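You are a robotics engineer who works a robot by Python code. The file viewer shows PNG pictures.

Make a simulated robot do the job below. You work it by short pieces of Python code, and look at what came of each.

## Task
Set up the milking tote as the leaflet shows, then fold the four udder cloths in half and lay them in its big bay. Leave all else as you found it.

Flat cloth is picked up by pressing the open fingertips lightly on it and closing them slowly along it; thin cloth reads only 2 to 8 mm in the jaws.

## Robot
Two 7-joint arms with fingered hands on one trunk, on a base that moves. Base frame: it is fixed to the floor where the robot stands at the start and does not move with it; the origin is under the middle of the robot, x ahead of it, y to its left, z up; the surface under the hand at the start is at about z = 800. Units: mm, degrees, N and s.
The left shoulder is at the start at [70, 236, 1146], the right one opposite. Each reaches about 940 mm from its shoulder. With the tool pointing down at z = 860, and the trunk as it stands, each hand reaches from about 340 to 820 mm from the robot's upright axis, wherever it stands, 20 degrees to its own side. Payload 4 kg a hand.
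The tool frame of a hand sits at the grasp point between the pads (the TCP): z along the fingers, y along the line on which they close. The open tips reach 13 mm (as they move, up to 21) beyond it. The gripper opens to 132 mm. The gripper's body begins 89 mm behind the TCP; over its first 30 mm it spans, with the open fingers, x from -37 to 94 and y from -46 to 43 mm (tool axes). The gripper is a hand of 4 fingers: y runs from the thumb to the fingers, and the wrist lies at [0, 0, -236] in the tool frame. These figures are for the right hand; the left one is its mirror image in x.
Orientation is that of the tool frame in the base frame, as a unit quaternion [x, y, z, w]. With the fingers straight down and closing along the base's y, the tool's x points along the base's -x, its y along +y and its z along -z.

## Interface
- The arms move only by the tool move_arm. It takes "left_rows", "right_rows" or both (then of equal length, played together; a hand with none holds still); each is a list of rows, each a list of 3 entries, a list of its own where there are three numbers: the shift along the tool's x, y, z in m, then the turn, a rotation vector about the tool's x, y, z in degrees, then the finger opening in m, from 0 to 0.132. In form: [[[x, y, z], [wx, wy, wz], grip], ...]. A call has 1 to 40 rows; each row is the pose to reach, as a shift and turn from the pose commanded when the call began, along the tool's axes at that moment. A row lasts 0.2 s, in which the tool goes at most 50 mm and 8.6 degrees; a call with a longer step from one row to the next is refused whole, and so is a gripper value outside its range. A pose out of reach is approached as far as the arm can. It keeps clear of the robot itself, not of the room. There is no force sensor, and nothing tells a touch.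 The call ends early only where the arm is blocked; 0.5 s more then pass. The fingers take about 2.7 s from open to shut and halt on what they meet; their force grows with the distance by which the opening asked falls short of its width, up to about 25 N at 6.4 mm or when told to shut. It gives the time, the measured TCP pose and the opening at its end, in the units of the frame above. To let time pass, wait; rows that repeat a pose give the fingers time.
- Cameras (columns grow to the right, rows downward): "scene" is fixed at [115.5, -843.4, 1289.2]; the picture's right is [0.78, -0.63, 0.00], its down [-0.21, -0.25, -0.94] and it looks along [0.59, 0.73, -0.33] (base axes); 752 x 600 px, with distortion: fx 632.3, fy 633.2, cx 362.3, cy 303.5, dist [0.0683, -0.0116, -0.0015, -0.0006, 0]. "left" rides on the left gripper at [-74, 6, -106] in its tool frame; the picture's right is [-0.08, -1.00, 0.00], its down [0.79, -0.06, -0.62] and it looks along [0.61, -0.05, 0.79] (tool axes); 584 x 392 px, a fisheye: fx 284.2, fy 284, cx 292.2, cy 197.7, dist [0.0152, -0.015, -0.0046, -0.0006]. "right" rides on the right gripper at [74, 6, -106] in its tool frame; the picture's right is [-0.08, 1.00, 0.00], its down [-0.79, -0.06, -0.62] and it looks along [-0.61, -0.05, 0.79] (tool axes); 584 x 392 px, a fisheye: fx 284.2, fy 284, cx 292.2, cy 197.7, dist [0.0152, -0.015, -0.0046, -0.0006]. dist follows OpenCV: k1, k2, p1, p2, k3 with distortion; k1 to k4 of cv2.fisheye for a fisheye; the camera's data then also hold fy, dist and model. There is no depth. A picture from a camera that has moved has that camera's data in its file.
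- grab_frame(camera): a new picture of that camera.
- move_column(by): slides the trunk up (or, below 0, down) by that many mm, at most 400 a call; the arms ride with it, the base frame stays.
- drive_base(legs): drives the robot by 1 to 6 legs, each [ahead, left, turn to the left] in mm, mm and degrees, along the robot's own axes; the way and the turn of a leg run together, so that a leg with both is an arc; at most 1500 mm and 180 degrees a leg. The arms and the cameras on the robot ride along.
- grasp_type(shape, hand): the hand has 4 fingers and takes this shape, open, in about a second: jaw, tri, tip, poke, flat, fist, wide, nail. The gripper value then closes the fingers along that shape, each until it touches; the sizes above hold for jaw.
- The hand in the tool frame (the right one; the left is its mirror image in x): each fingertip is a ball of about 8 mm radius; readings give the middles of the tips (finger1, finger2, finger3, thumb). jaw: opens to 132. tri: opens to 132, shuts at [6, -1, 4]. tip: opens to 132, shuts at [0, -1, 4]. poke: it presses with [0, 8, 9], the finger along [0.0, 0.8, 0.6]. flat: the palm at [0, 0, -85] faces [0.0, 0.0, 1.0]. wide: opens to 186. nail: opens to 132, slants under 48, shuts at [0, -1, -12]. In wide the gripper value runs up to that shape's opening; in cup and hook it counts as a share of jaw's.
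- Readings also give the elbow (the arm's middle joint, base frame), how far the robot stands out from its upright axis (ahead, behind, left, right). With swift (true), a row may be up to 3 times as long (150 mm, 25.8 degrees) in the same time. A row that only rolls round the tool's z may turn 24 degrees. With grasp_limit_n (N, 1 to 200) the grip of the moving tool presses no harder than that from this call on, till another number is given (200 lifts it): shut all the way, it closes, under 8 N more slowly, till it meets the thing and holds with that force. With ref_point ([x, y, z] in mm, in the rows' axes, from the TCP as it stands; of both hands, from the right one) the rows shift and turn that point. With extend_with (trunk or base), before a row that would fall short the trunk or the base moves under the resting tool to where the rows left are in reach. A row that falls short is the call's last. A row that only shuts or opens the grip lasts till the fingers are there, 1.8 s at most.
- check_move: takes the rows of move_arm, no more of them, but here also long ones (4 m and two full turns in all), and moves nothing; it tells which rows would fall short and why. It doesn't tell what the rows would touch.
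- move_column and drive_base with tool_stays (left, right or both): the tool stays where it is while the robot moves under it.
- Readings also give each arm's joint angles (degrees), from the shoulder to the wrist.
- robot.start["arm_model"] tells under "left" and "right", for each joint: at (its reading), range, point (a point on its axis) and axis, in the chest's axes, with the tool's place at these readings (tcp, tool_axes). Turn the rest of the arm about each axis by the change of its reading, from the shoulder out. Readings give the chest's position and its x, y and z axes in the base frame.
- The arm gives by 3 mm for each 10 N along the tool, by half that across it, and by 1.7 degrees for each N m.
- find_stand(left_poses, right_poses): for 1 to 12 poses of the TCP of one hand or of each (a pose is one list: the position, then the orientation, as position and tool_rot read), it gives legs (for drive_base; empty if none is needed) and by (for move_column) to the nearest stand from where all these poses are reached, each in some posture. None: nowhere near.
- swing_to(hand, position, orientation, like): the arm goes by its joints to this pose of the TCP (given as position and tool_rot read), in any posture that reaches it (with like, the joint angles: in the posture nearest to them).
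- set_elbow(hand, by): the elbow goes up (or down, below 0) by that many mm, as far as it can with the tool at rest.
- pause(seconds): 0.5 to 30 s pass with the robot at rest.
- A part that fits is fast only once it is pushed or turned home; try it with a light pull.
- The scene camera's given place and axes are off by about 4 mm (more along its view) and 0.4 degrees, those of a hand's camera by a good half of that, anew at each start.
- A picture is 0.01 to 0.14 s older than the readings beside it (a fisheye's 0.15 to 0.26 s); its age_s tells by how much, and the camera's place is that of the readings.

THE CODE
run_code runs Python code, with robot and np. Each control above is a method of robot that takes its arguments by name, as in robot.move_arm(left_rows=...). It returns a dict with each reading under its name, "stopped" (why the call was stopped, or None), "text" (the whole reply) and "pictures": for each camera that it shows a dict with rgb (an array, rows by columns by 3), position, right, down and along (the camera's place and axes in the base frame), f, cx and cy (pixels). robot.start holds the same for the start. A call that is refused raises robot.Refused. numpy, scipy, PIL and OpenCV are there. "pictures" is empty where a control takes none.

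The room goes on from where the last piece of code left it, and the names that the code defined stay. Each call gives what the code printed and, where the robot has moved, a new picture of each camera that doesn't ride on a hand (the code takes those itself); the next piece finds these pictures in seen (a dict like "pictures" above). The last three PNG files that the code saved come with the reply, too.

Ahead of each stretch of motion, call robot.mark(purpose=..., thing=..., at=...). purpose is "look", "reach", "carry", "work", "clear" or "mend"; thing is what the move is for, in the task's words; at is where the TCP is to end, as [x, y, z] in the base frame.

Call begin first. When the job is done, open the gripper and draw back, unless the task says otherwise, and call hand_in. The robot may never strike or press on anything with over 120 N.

Request:
begin()

```text
The code runs in /workdir/runs/start0.
time: 0.0
left_position: [486.0, 446.0, 998.6]
left_tool_rot: [-0.001, 1.0, 0.0, -0.001]
left_grip_width: 131.9
left_shape: jaw
left_fingertips: [[-23.0, 74.7, 5.3], [-0.2, 73.9, 4.6], [23.0, 73.6, 4.6], [-0.8, -76.9, 4.4]]
left_joint angles: [-20.6, 137.2, 12.1, 102.2, -63.1, 38.7, -144.2]
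left_elbow: [187.6, 467.1, 1377.7]
right_position: [557.7, -44.9, 996.7]
right_tool_rot: [0.0, 1.0, -0.001, 0.0]
right_grip_width: 132.0
right_shape: jaw
right_fingertips: [[22.8, 74.4, 5.2], [-0.5, 74.1, 4.8], [-23.0, 74.6, 5.0], [0.5, -75.5, 4.1]]
right_joint angles: [120.4, 11.3, -107.1, 82.5, -83.7, 30.7, 68.4]
right_elbow: [373.3, -273.3, 1313.3]
trunk travel left (down, up): [-625.0, 315.0]
robot x, y, heading: [0.5, 0.2, 0.1]
stands out: [609.0, 288.0, 549.0, 347.0]
chest position: [3.9, 0.9, 1146.2]
chest axes: [[1.0, 0.0, -0.0035], [0.0, 1.0, -0.0014], [0.0035, 0.0014, 1.0]]
at 0 s; pictures: scene
```

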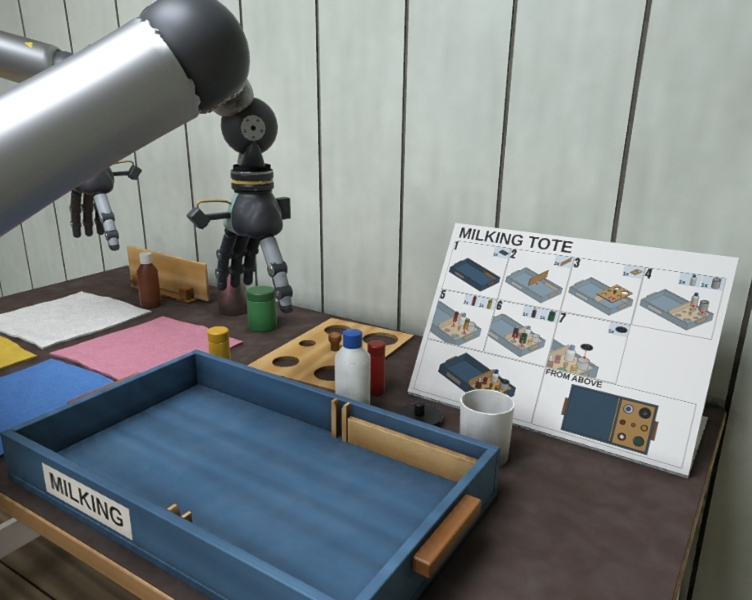

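```python
from PIL import Image
import cv2, json
print(robot.start.keys())
print(robot.start['arm_model'])
P={}
for c in ['scene','left','right']:
    r=robot.grab_frame(camera=c)
    P[c]=r['pictures'][c]
    print(c,{k:v for k,v in P[c].items() if k!='rgb'})
im=Image.fromarray(P['scene']['rgb'])
im.crop((400,210,752,490)).resize((1408,1120),Image.LANCZOS).save('leaf.png')
Image.fromarray(P['left']['rgb']).resize((1168,784),Image.LANCZOS).save('l.png')
Image.fromarray(P['right']['rgb']).resize((1168,784),Image.LANCZOS).save('r.png')
```

```text
dict_keys(['stopped', 'text', 'time', 'left_position', 'left_tool_rot', 'left_grip_width', 'left_shape', 'left_fingertips', 'left_joint angles', 'left_elbow', 'right_position', 'right_tool_rot', 'right_grip_width', 'right_shape', 'right_fingertips', 'right_joint angles', 'right_elbow', 'trunk travel left (down, up)', 'robot x, y, heading', 'stands out', 'chest position', 'chest axes', 'pictures', 'arm_model'])
{'left': {'at': [-20.58, 137.16, 12.06, 102.17, -63.12, 38.69, -144.16], 'range': [[-66.0, 170.0], [-23.0, 147.0], [-147.0, 147.0], [2.0, 144.0], [-84.0, 84.0], [-115.0, 115.0], [-172.0, 172.0]], 'point': [[66.0, 160.7, 0.7], [66.0, 233.9, 0.8], [92.6, 304.7, 72.6], [185.0, 465.0, 233.4], [448.7, 402.9, 155.6], [477.8, 442.7, 94.6], [478.2, 442.8, 39.6]], 'axis': [[0.0, -1.0, -0.0014], [0.9374, 0.0005, -0.3482], [-0.2553, -0.679, -0.6883], [-0.0358, 0.718, -0.6951], [-0.4532, -0.6316, -0.6291], [-0.8106, 0.5856, -0.0038], [-0.0061, -0.0019, 1.0]], 'slides': [False, False, False, False, False, False, False], 'tcp': [479.3, 443.2, -141.7], 'tool_axes': [[-1.0, 0.0, -0.0061], [0.0, 1.0, 0.0019], [0.0061, 0.0019, -1.0]]}, 'right': {'at': [120.37, 11.33, -107.14, 82.47, -83.69, 30.68, 68.38], 'range': [[-66.0, 170.0], [-23.0, 147.0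], [-147.0, 147.0], [2.0, 144.0], [-84.0, 84.0], [-115.0, 115.0], [-172.0, 172.0]], 'point': [[66.0, -163.8, 0.3], [66.0, -237.1, 0.2], [153.9, -257.6, 52.1], [369.0, -276.2, 168.4], [511.5, -33.1, 159.3], [549.1, -47.7, 92.0], [549.5, -47.6, 37.0]], 'axis': [[0.0, -1.0, -0.0014], [0.5086, 0.0012, -0.861], [0.8442, -0.1972, 0.4984], [-0.4362, 0.2877, 0.8526], [0.7961, -0.3182, 0.5147], [0.3689, 0.9295, 0.004], [0.0063, 0.0018, -1.0]], 'slides': [False, False, False, False, False, False, False], 'tcp': [550.6, -47.3, -144.4], 'tool_axes': [[-1.0, 0.0005, -0.0063], [0.0005, 1.0, 0.0018], [0.0063, 0.0018, -1.0]]}}
scene {'position': array([ 115.5, -843.4, 1289.2]), 'right': array([ 0.7775, -0.6289,  0.    ]), 'down': array([-0.206 , -0.2547, -0.9448]), 'along': array([ 0.5942,  0.7346, -0.3275]), 'f': 632.3, 'cx': 362.3, 'cy': 303.5, 'fy': 633.2, 'dist': array([ 0.0683, -0.0116, -0.0015, -0.0006,  0.    ]), 'model': 'radial', 'age_s': 0.084}
left {'position': array([ 559.4,  451. , 1105.5]), 'right': array([ 0.077 , -0.997 ,  0.0019]), 'down': array([-0.7849, -0.0595,  0.6169]), 'along': array([-0.6149, -0.0491, -0.7871]), 'f': 284.2, 'cx': 292.2, 'cy': 197.7, 'fy': 284.0, 'dist': array([ 0.0152, -0.015 , -0.0046, -0.0006]), 'model': 'fisheye', 'age_s': 0.175}
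right {'position': array([ 484. ,  -38.6, 1103. ]), 'right': array([7.890e-02, 9.969e-01, 3.000e-04]), 'down': array([ 0.7846, -0.0622,  0.6168]), 'along': array([ 0.615 , -0.0484, -0.787 ]), 'f': 284.2, 'cx': 292.2, 'cy': 197.7, 'fy': 284.0, 'dist': array([ 0.0152, -0.015 , -0.0046, -0.0006]), 'model': 'fisheye', 'age_s': 0.231}
at 0 s; pictures: leaf.png, l.png, r.png
```

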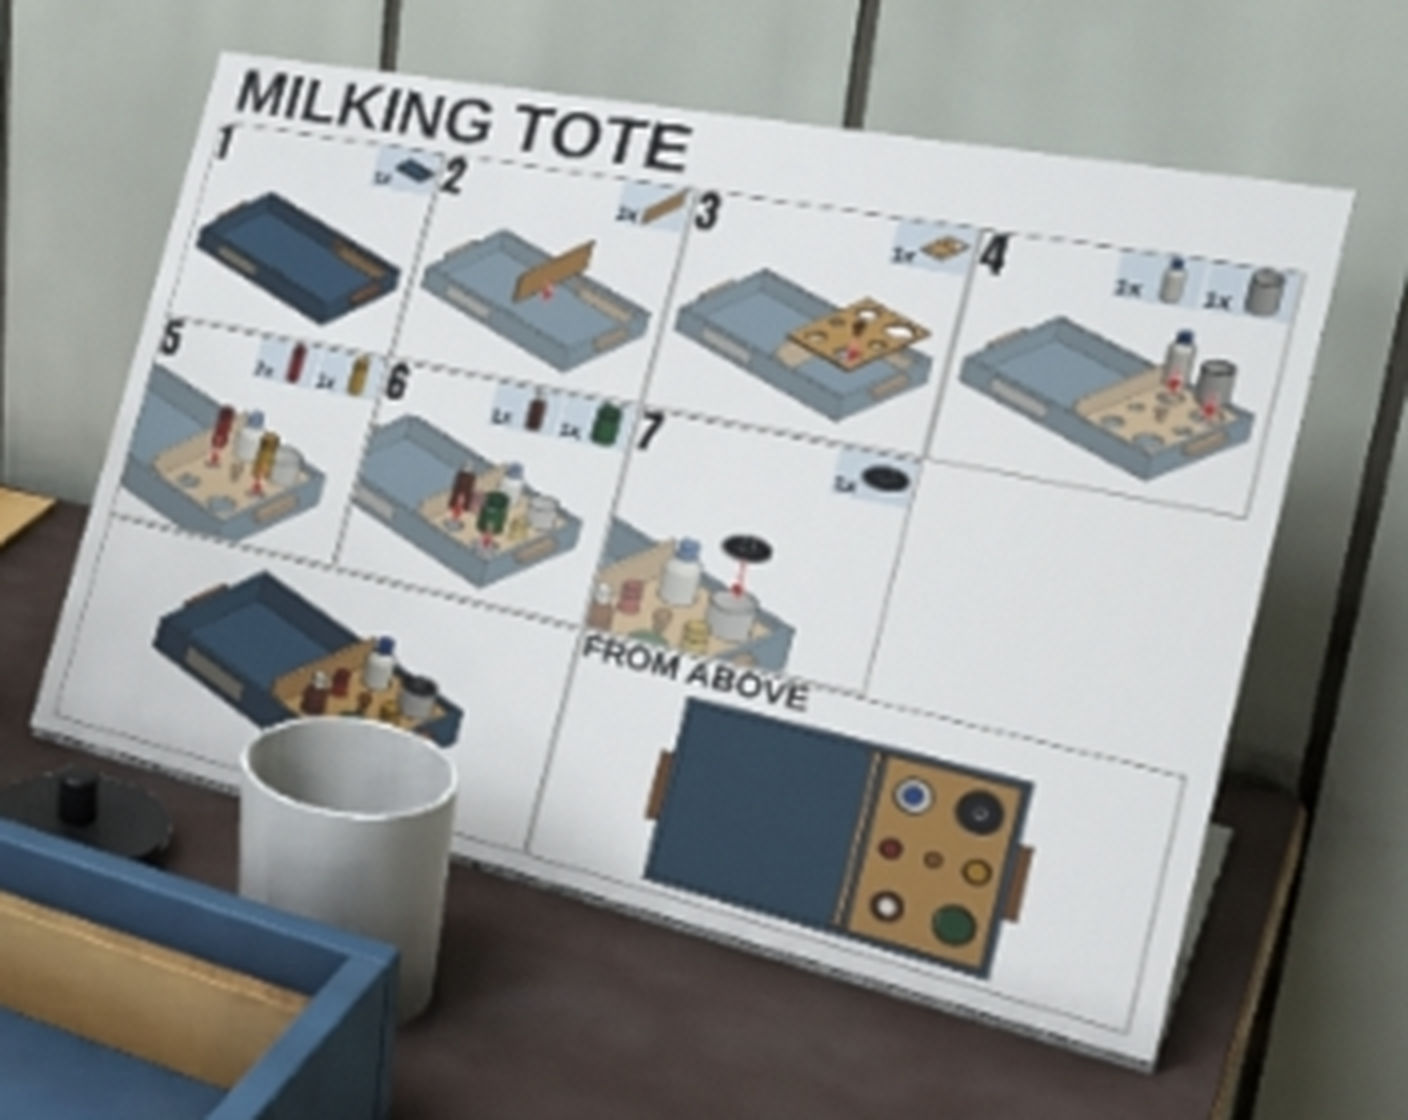

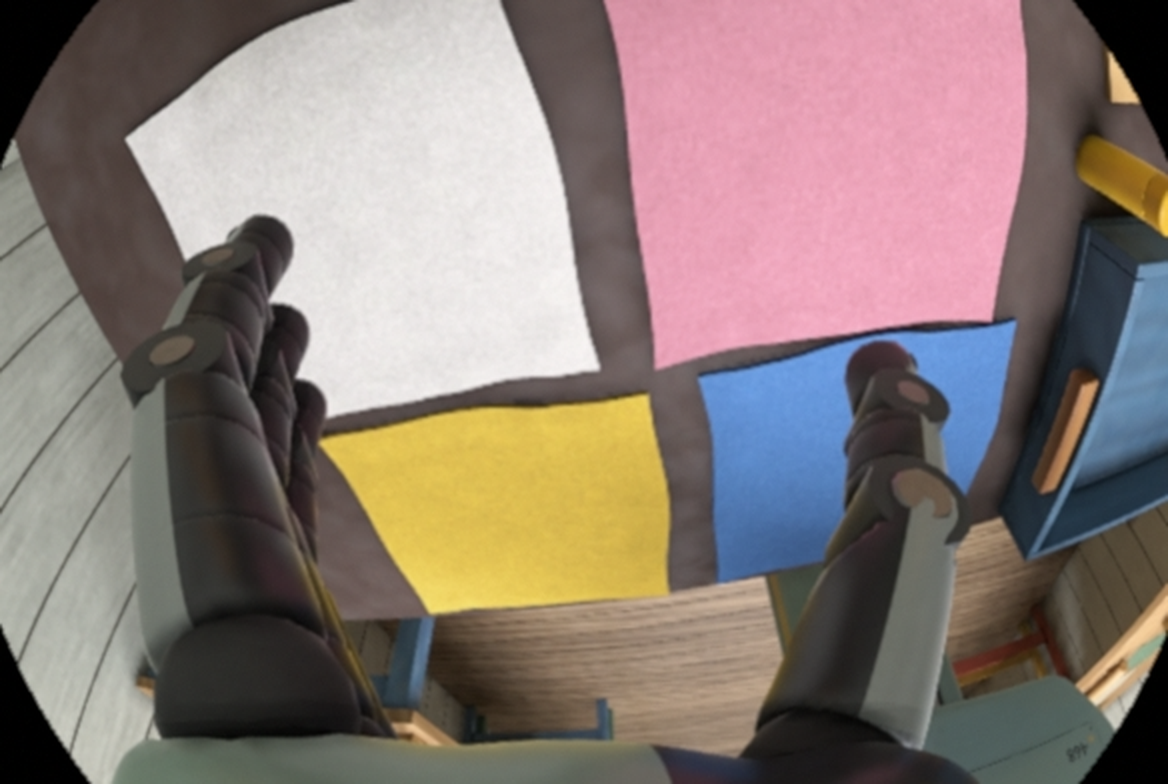

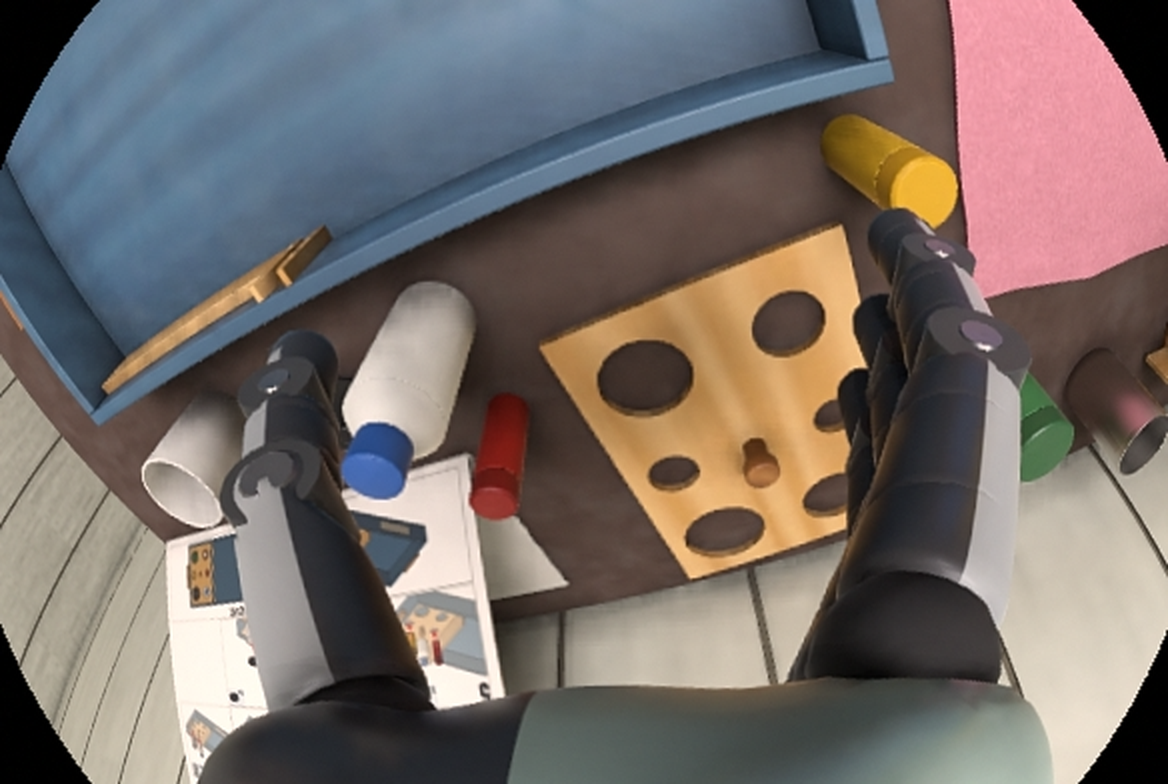

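```python
from scipy.spatial.transform import Rotation as Rot, Slerp
from scipy.optimize import least_squares
def camR(p):
    R=np.array([p['right'],p['down'],p['along']],float)
    U,S,Vt=np.linalg.svd(R); return U@Vt
def Kof(p): return np.array([[p['f'],0,p['cx']],[0,p['fy'],p['cy']],[0,0,1]],float)
def proj(p,X):
    X=np.asarray(X,float); sh=X.shape[:-1]
    c=(X.reshape(-1,3)-p['position'])@camR(p).T
    d=p['dist']
    if p['model']=='fisheye':
        r=np.hypot(c[:,0],c[:,1])+1e-12; th=np.arctan2(r,c[:,2])
        td=th*(1+d[0]*th**2+d[1]*th**4+d[2]*th**6+d[3]*th**8)
        td=np.where(th>1.4,10,td)
        x=c[:,0]/r*td; y=c[:,1]/r*td
    else:
        z=np.maximum(c[:,2],1e-3)
        a=c[:,0]/z; b=c[:,1]/z; r2=a*a+b*b
        k=1+d[0]*r2+d[1]*r2**2+d[4]*r2**3
        k=np.where(r2>1.5,10,k)
        x=a*k+2*d[2]*a*b+d[3]*(r2+2*a*a); y=b*k+d[2]*(r2+2*b*b)+2*d[3]*a*b
    return np.stack([x*p['f']+p['cx'],y*p['fy']+p['cy']],-1).reshape(sh+(2,))
def ray(p,uv):
    uv=np.asarray(uv,float).reshape(-1,2)
    if p['model']=='fisheye':
        x=(uv[:,0]-p['cx'])/p['f']; y=(uv[:,1]-p['cy'])/p['fy']; td=np.hypot(x,y)+1e-12; th=td.copy(); d=p['dist']
        for i in range(30):
            f=th*(1+d[0]*th**2+d[1]*th**4+d[2]*th**6+d[3]*th**8)-td
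            g=1+3*d[0]*th**2+5*d[1]*th**4+7*d[2]*th**6+9*d[3]*th**8
            th=th-f/g
        c=np.stack([np.sin(th)*x/td,np.sin(th)*y/td,np.cos(th)],-1)
    else:
        n=cv2.undistortPoints(uv.reshape(-1,1,2),Kof(p),np.array(p['dist'],float)).reshape(-1,2)
        c=np.c_[n,np.ones(len(n))]; c/=np.linalg.norm(c,axis=1)[:,None]
    return c@camR(p)
def onz(p,uv,z):
    d=ray(p,uv); t=(z-p['position'][2])/d[:,2]
    return np.squeeze(p['position']+d*t[:,None])
def tri(*obs):
    A=np.zeros((3,3));b=np.zeros(3);L=[]
    for p,uv in obs:
        d=ray(p,uv)[0]; M=np.eye(3)-np.outer(d,d); A+=M; b+=M@p['position']; L.append((M,p['position']))
    X=np.linalg.solve(A,b)
    return X.round(1),[round(float(np.linalg.norm(M@(X-o))),1) for M,o in L]
def top(p,z,x0,x1,y0,y1,s=2,name=None,grid=50):
    # picture: up=+x, left=+y
    xs=x1-(np.arange(int((x1-x0)*s))+.5)/s; ys=y1-(np.arange(int((y1-y0)*s))+.5)/s
    X,Y=np.meshgrid(xs,ys,indexing='ij')
    uv=proj(p,np.stack([X,Y,np.full_like(X,z)],-1)).astype(np.float32)
    im=cv2.remap(p['rgb'],uv[...,0],uv[...,1],cv2.INTER_CUBIC)
    im=np.ascontiguousarray(im)
    if grid:
        ov=im.copy()
        for x in range(int(np.ceil(x0/grid))*grid,int(x1)+1,grid):
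            r=int((x1-x)*s); cv2.line(ov,(0,r),(im.shape[1],r),(0,255,255),1)
        for y in range(int(np.ceil(y0/grid))*grid,int(y1)+1,grid):
            c=int((y1-y)*s); cv2.line(ov,(c,0),(c,im.shape[0]),(0,255,255),1)
        im=cv2.addWeighted(im,.7,ov,.3,0)
        for x in range(int(np.ceil(x0/grid))*grid,int(x1)+1,grid):
            cv2.putText(im,str(x),(2,int((x1-x)*s)-2),0,.45,(255,255,0),1)
        for y in range(int(np.ceil(y0/grid))*grid,int(y1)+1,grid):
            cv2.putText(im,str(y),(int((y1-y)*s)+2,12),0,.45,(255,255,0),1)
    if name: Image.fromarray(im).save(name)
    return im
def crop(p,u0,v0,u1,v1,s=4,name=None,pts=None,grid=20,lines=None,gam=1):
    rgb=p['rgb']
    if gam!=1: rgb=(255*(rgb/255.)**gam).astype(np.uint8)
    im=np.array(Image.fromarray(rgb).crop((u0,v0,u1,v1)).resize(((u1-u0)*s,(v1-v0)*s),Image.BICUBIC))
    f=lambda uv:(int(round((uv[0]-u0+.5)*s-.5)),int(round((uv[1]-v0+.5)*s-.5)))
    if grid:
        for u in range(int(np.ceil(u0/grid))*grid,u1,grid):
            c=f((u,0))[0]; cv2.line(im,(c,0),(c,8),(255,255,0),1); cv2.putText(im,str(u),(c+2,20),0,.4,(255,255,0),1)
        for v in range(int(np.ceil(v0/grid))*grid,v1,grid):
            r=f((0,v))[1]; cv2.line(im,(0,r),(8,r),(255,255,0),1); cv2.putText(im,str(v),(10,r+4),0,.4,(255,255,0),1)
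    if pts is not None:
        for uv in proj(p,np.array(pts,float).reshape(-1,3)):
            cv2.circle(im,f(uv),2,(255,0,255),-1)
    if lines is not None:
        for L in lines:
            L=np.array(L,float); 
            Q=np.concatenate([np.linspace(L[i],L[i+1],8) for i in range(len(L)-1)])
            uv=proj(p,Q)
            for a,b in zip(uv[:-1],uv[1:]):
                if abs(a).max()<1500 and abs(b).max()<1500: cv2.line(im,f(a),f(b),(255,0,255),1,cv2.LINE_AA)
    if name: Image.fromarray(im).save(name)
    return im
np.set_printoptions(precision=2,suppress=True,linewidth=150)
S0,L0,R0=P['scene'],P['left'],P['right']
top(S0,800,150,950,-700,900,1,'ts.png'); top(L0,800,150,950,-200,900,1.3,'tl.png'); top(R0,800,250,950,-600,500,1.3,'tr.png')
```

```text
at 0 s; pictures: ts.png, tl.png, tr.png
```

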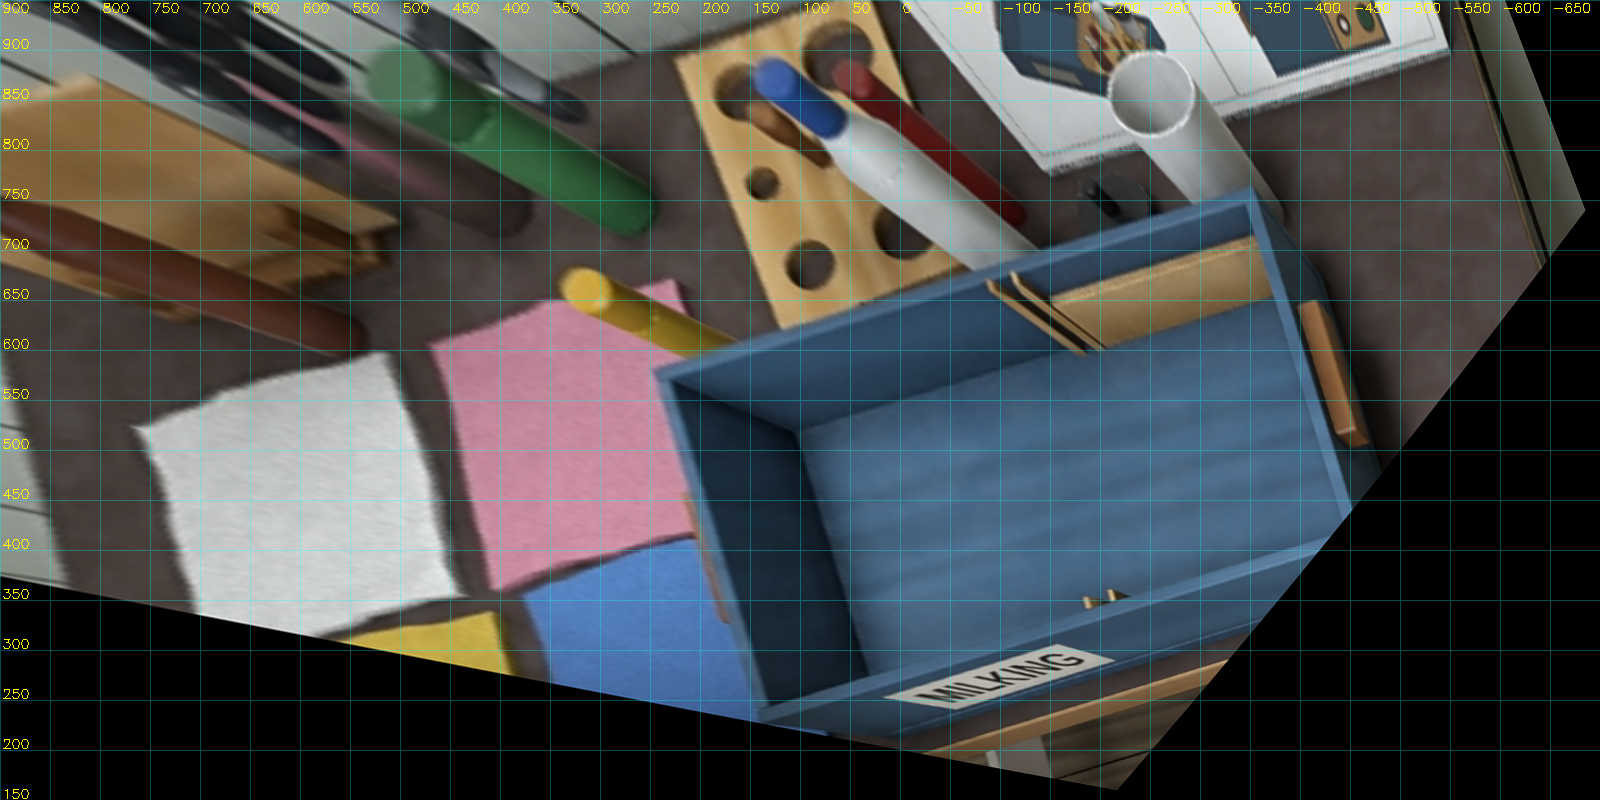

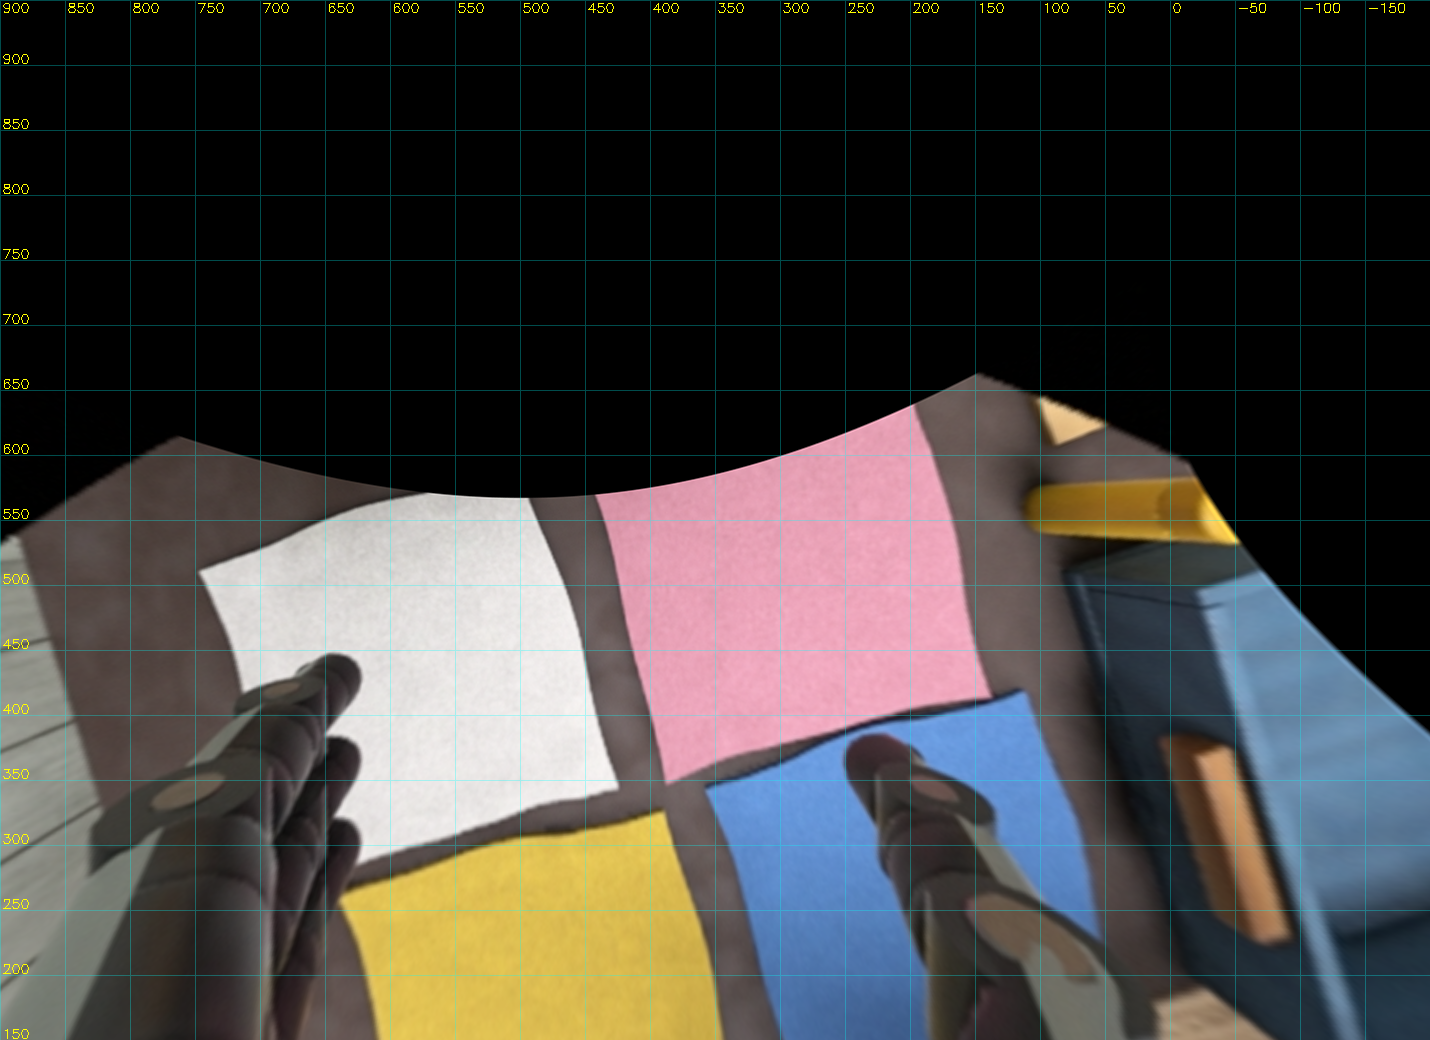

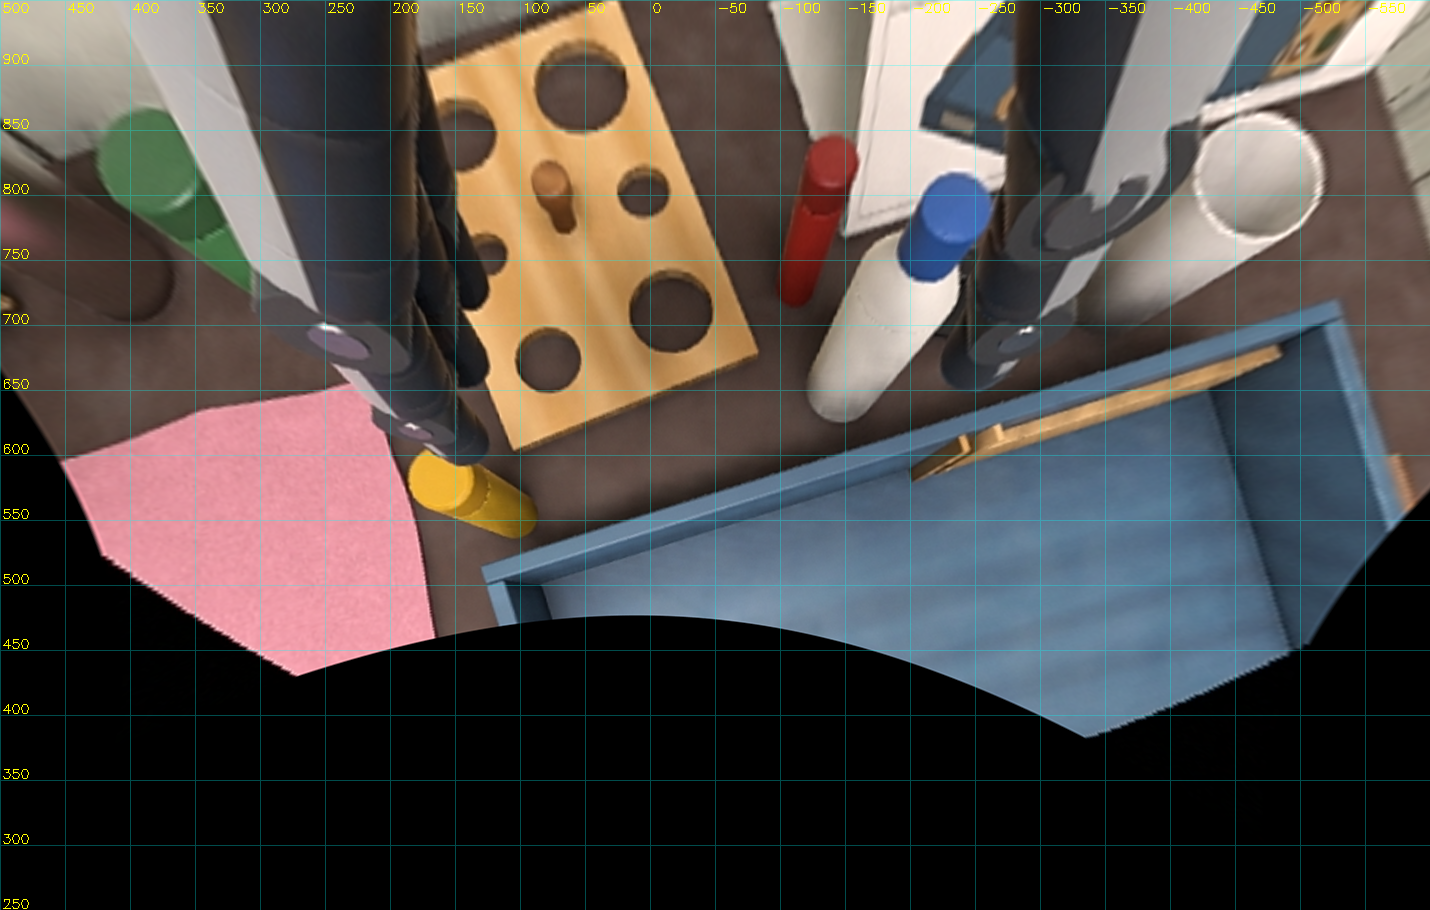

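```python
crop(S0,0,220,300,420,5,'a.png'); crop(S0,230,290,530,490,5,'b.png'); crop(S0,0,330,520,600,3,'c.png')
```

```text
at 0 s; pictures: a.png, b.png, c.png
```

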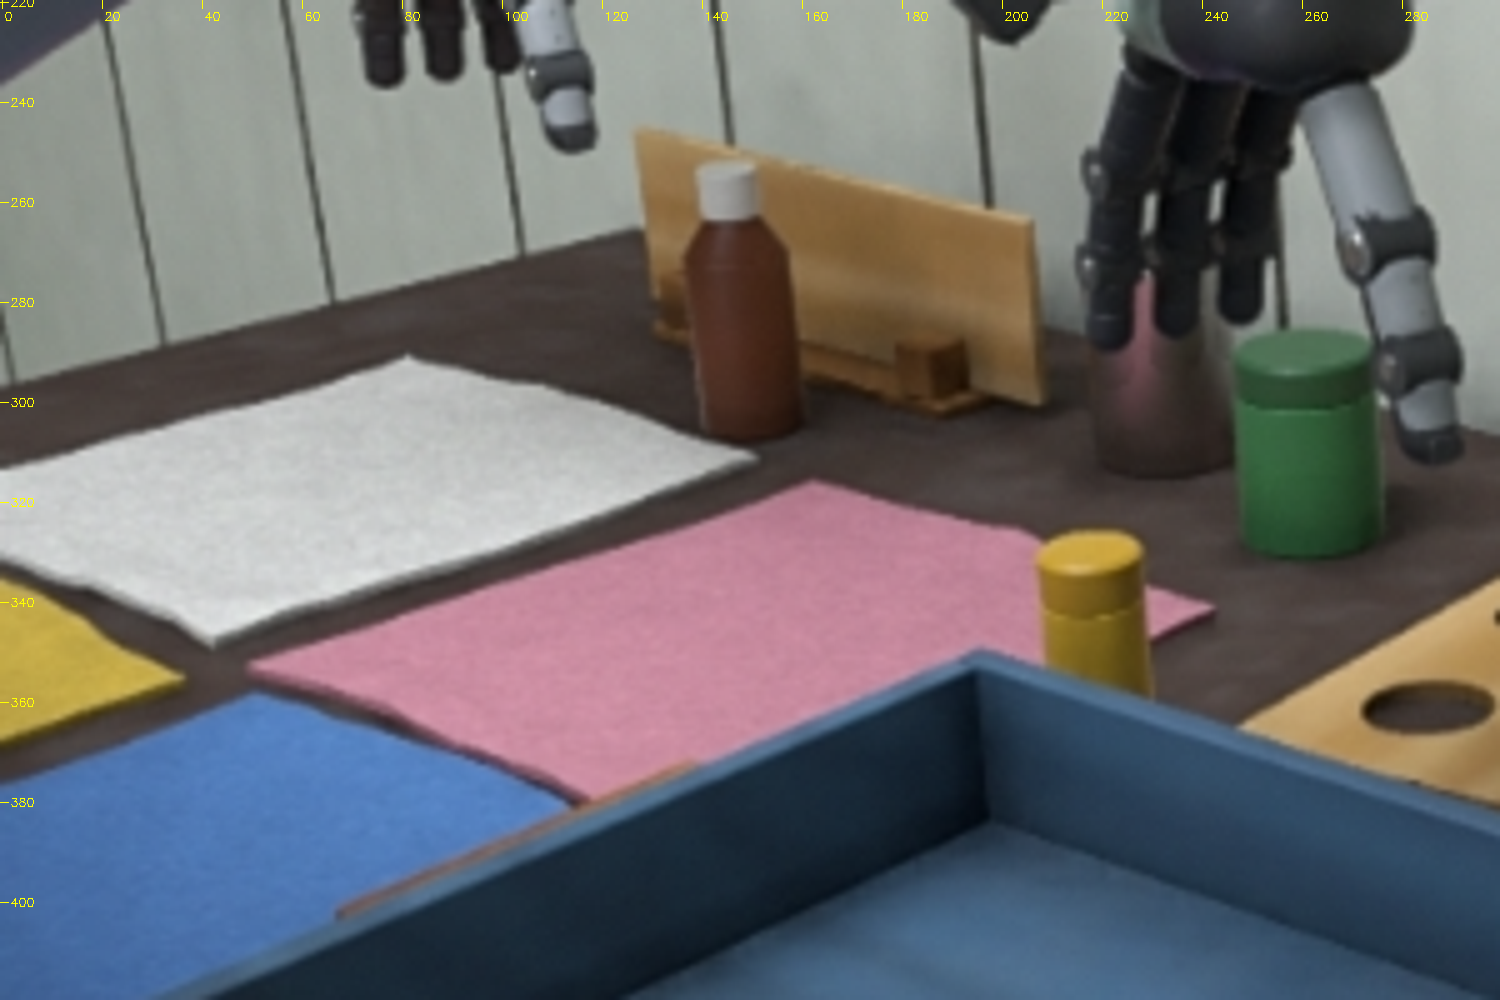

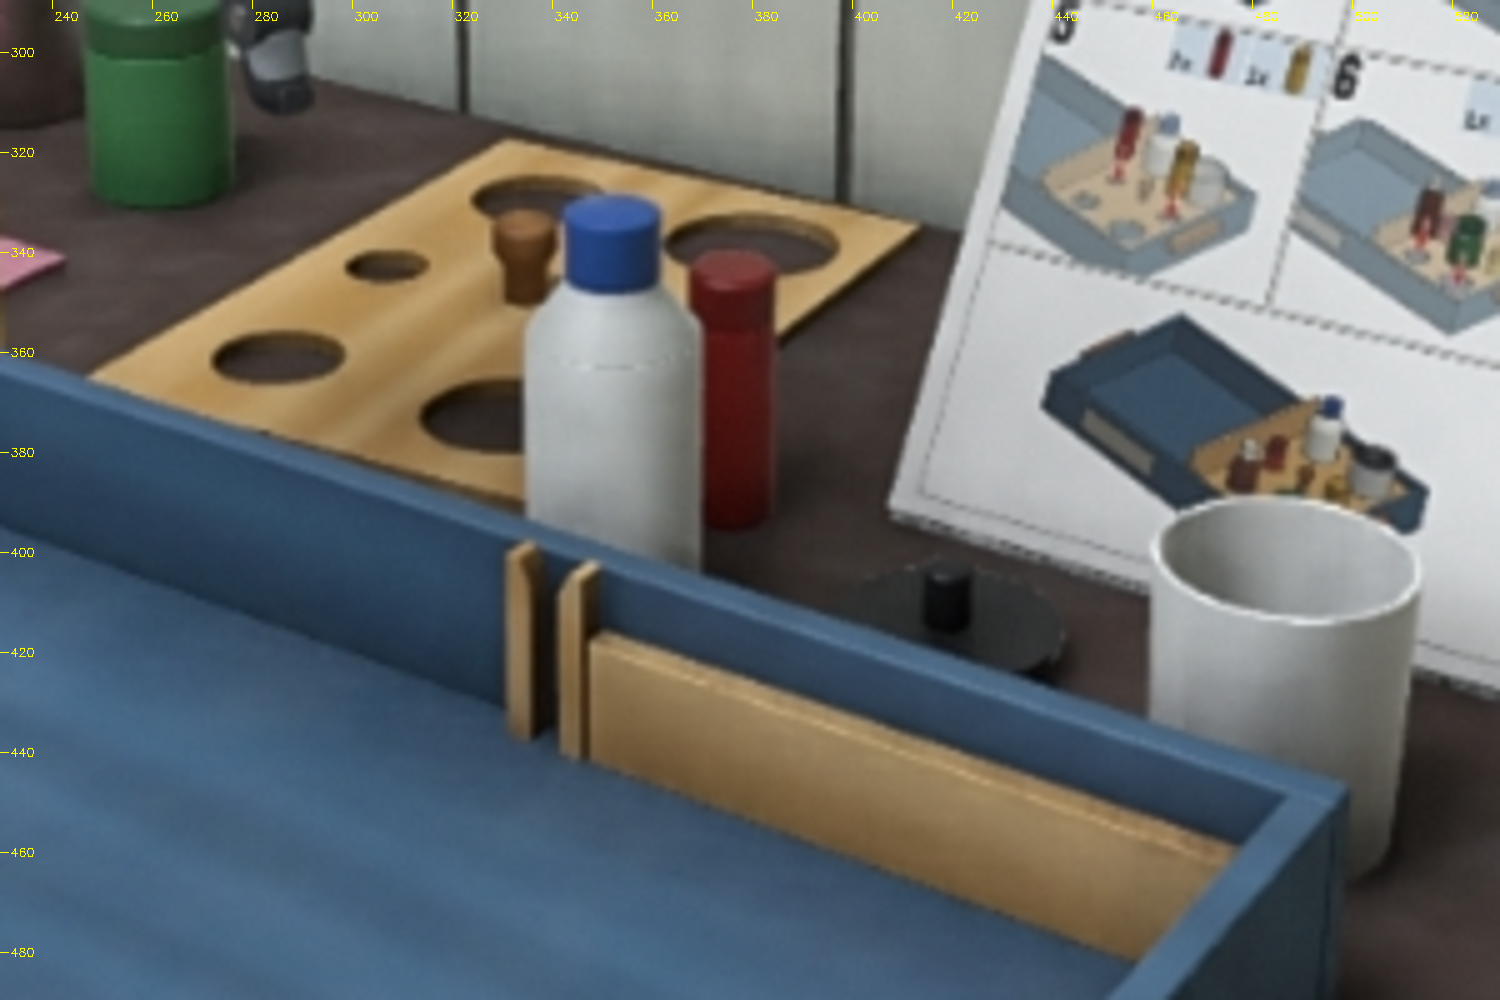

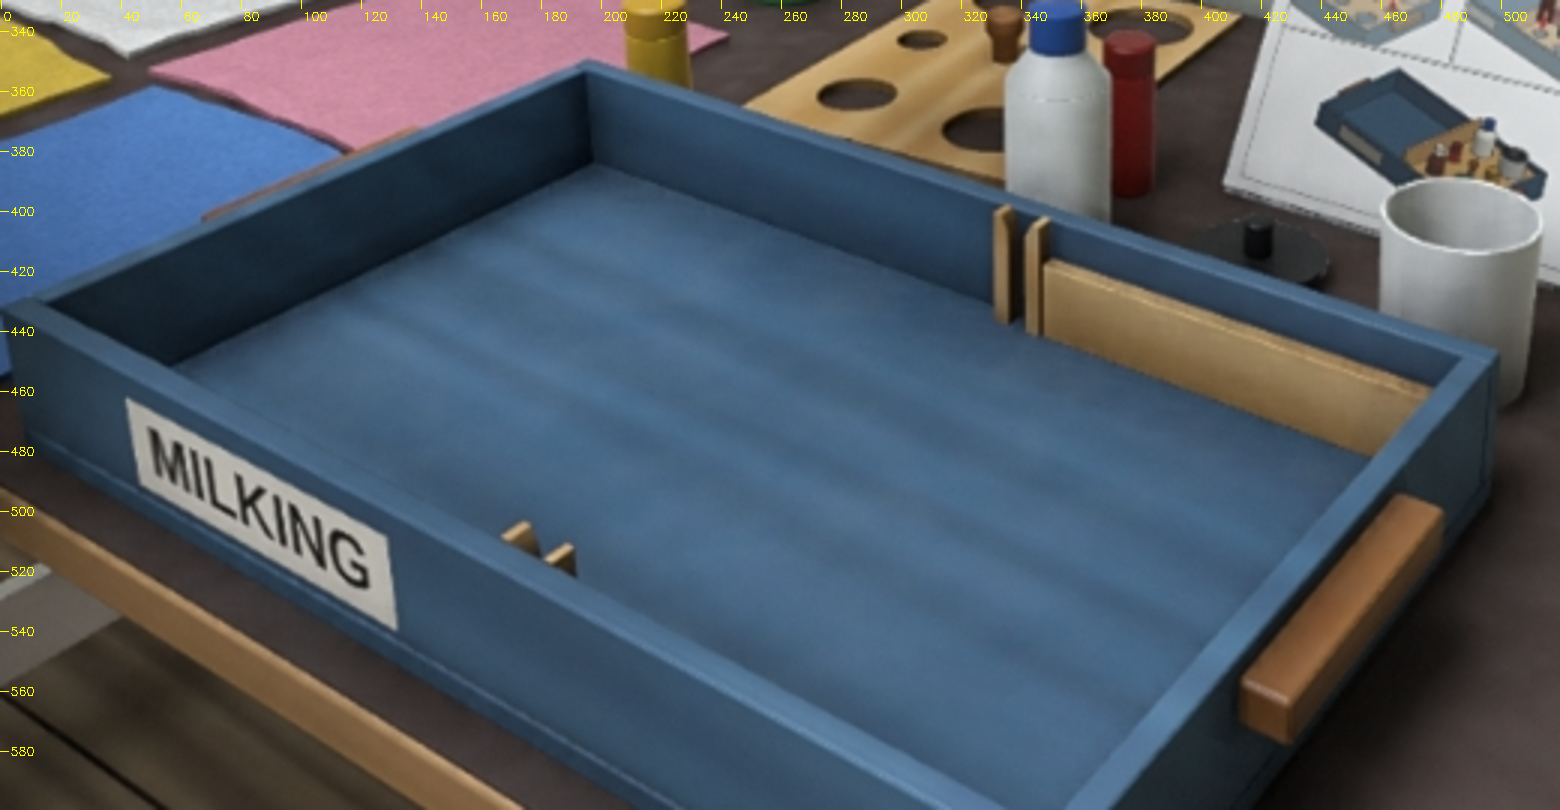

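```python
crop(R0,0,60,300,320,5,'a.png'); crop(R0,260,0,584,300,4,'b.png'); crop(L0,0,0,584,330,3,'c.png')
```

```text
at 0 s; pictures: a.png, b.png, c.png
```

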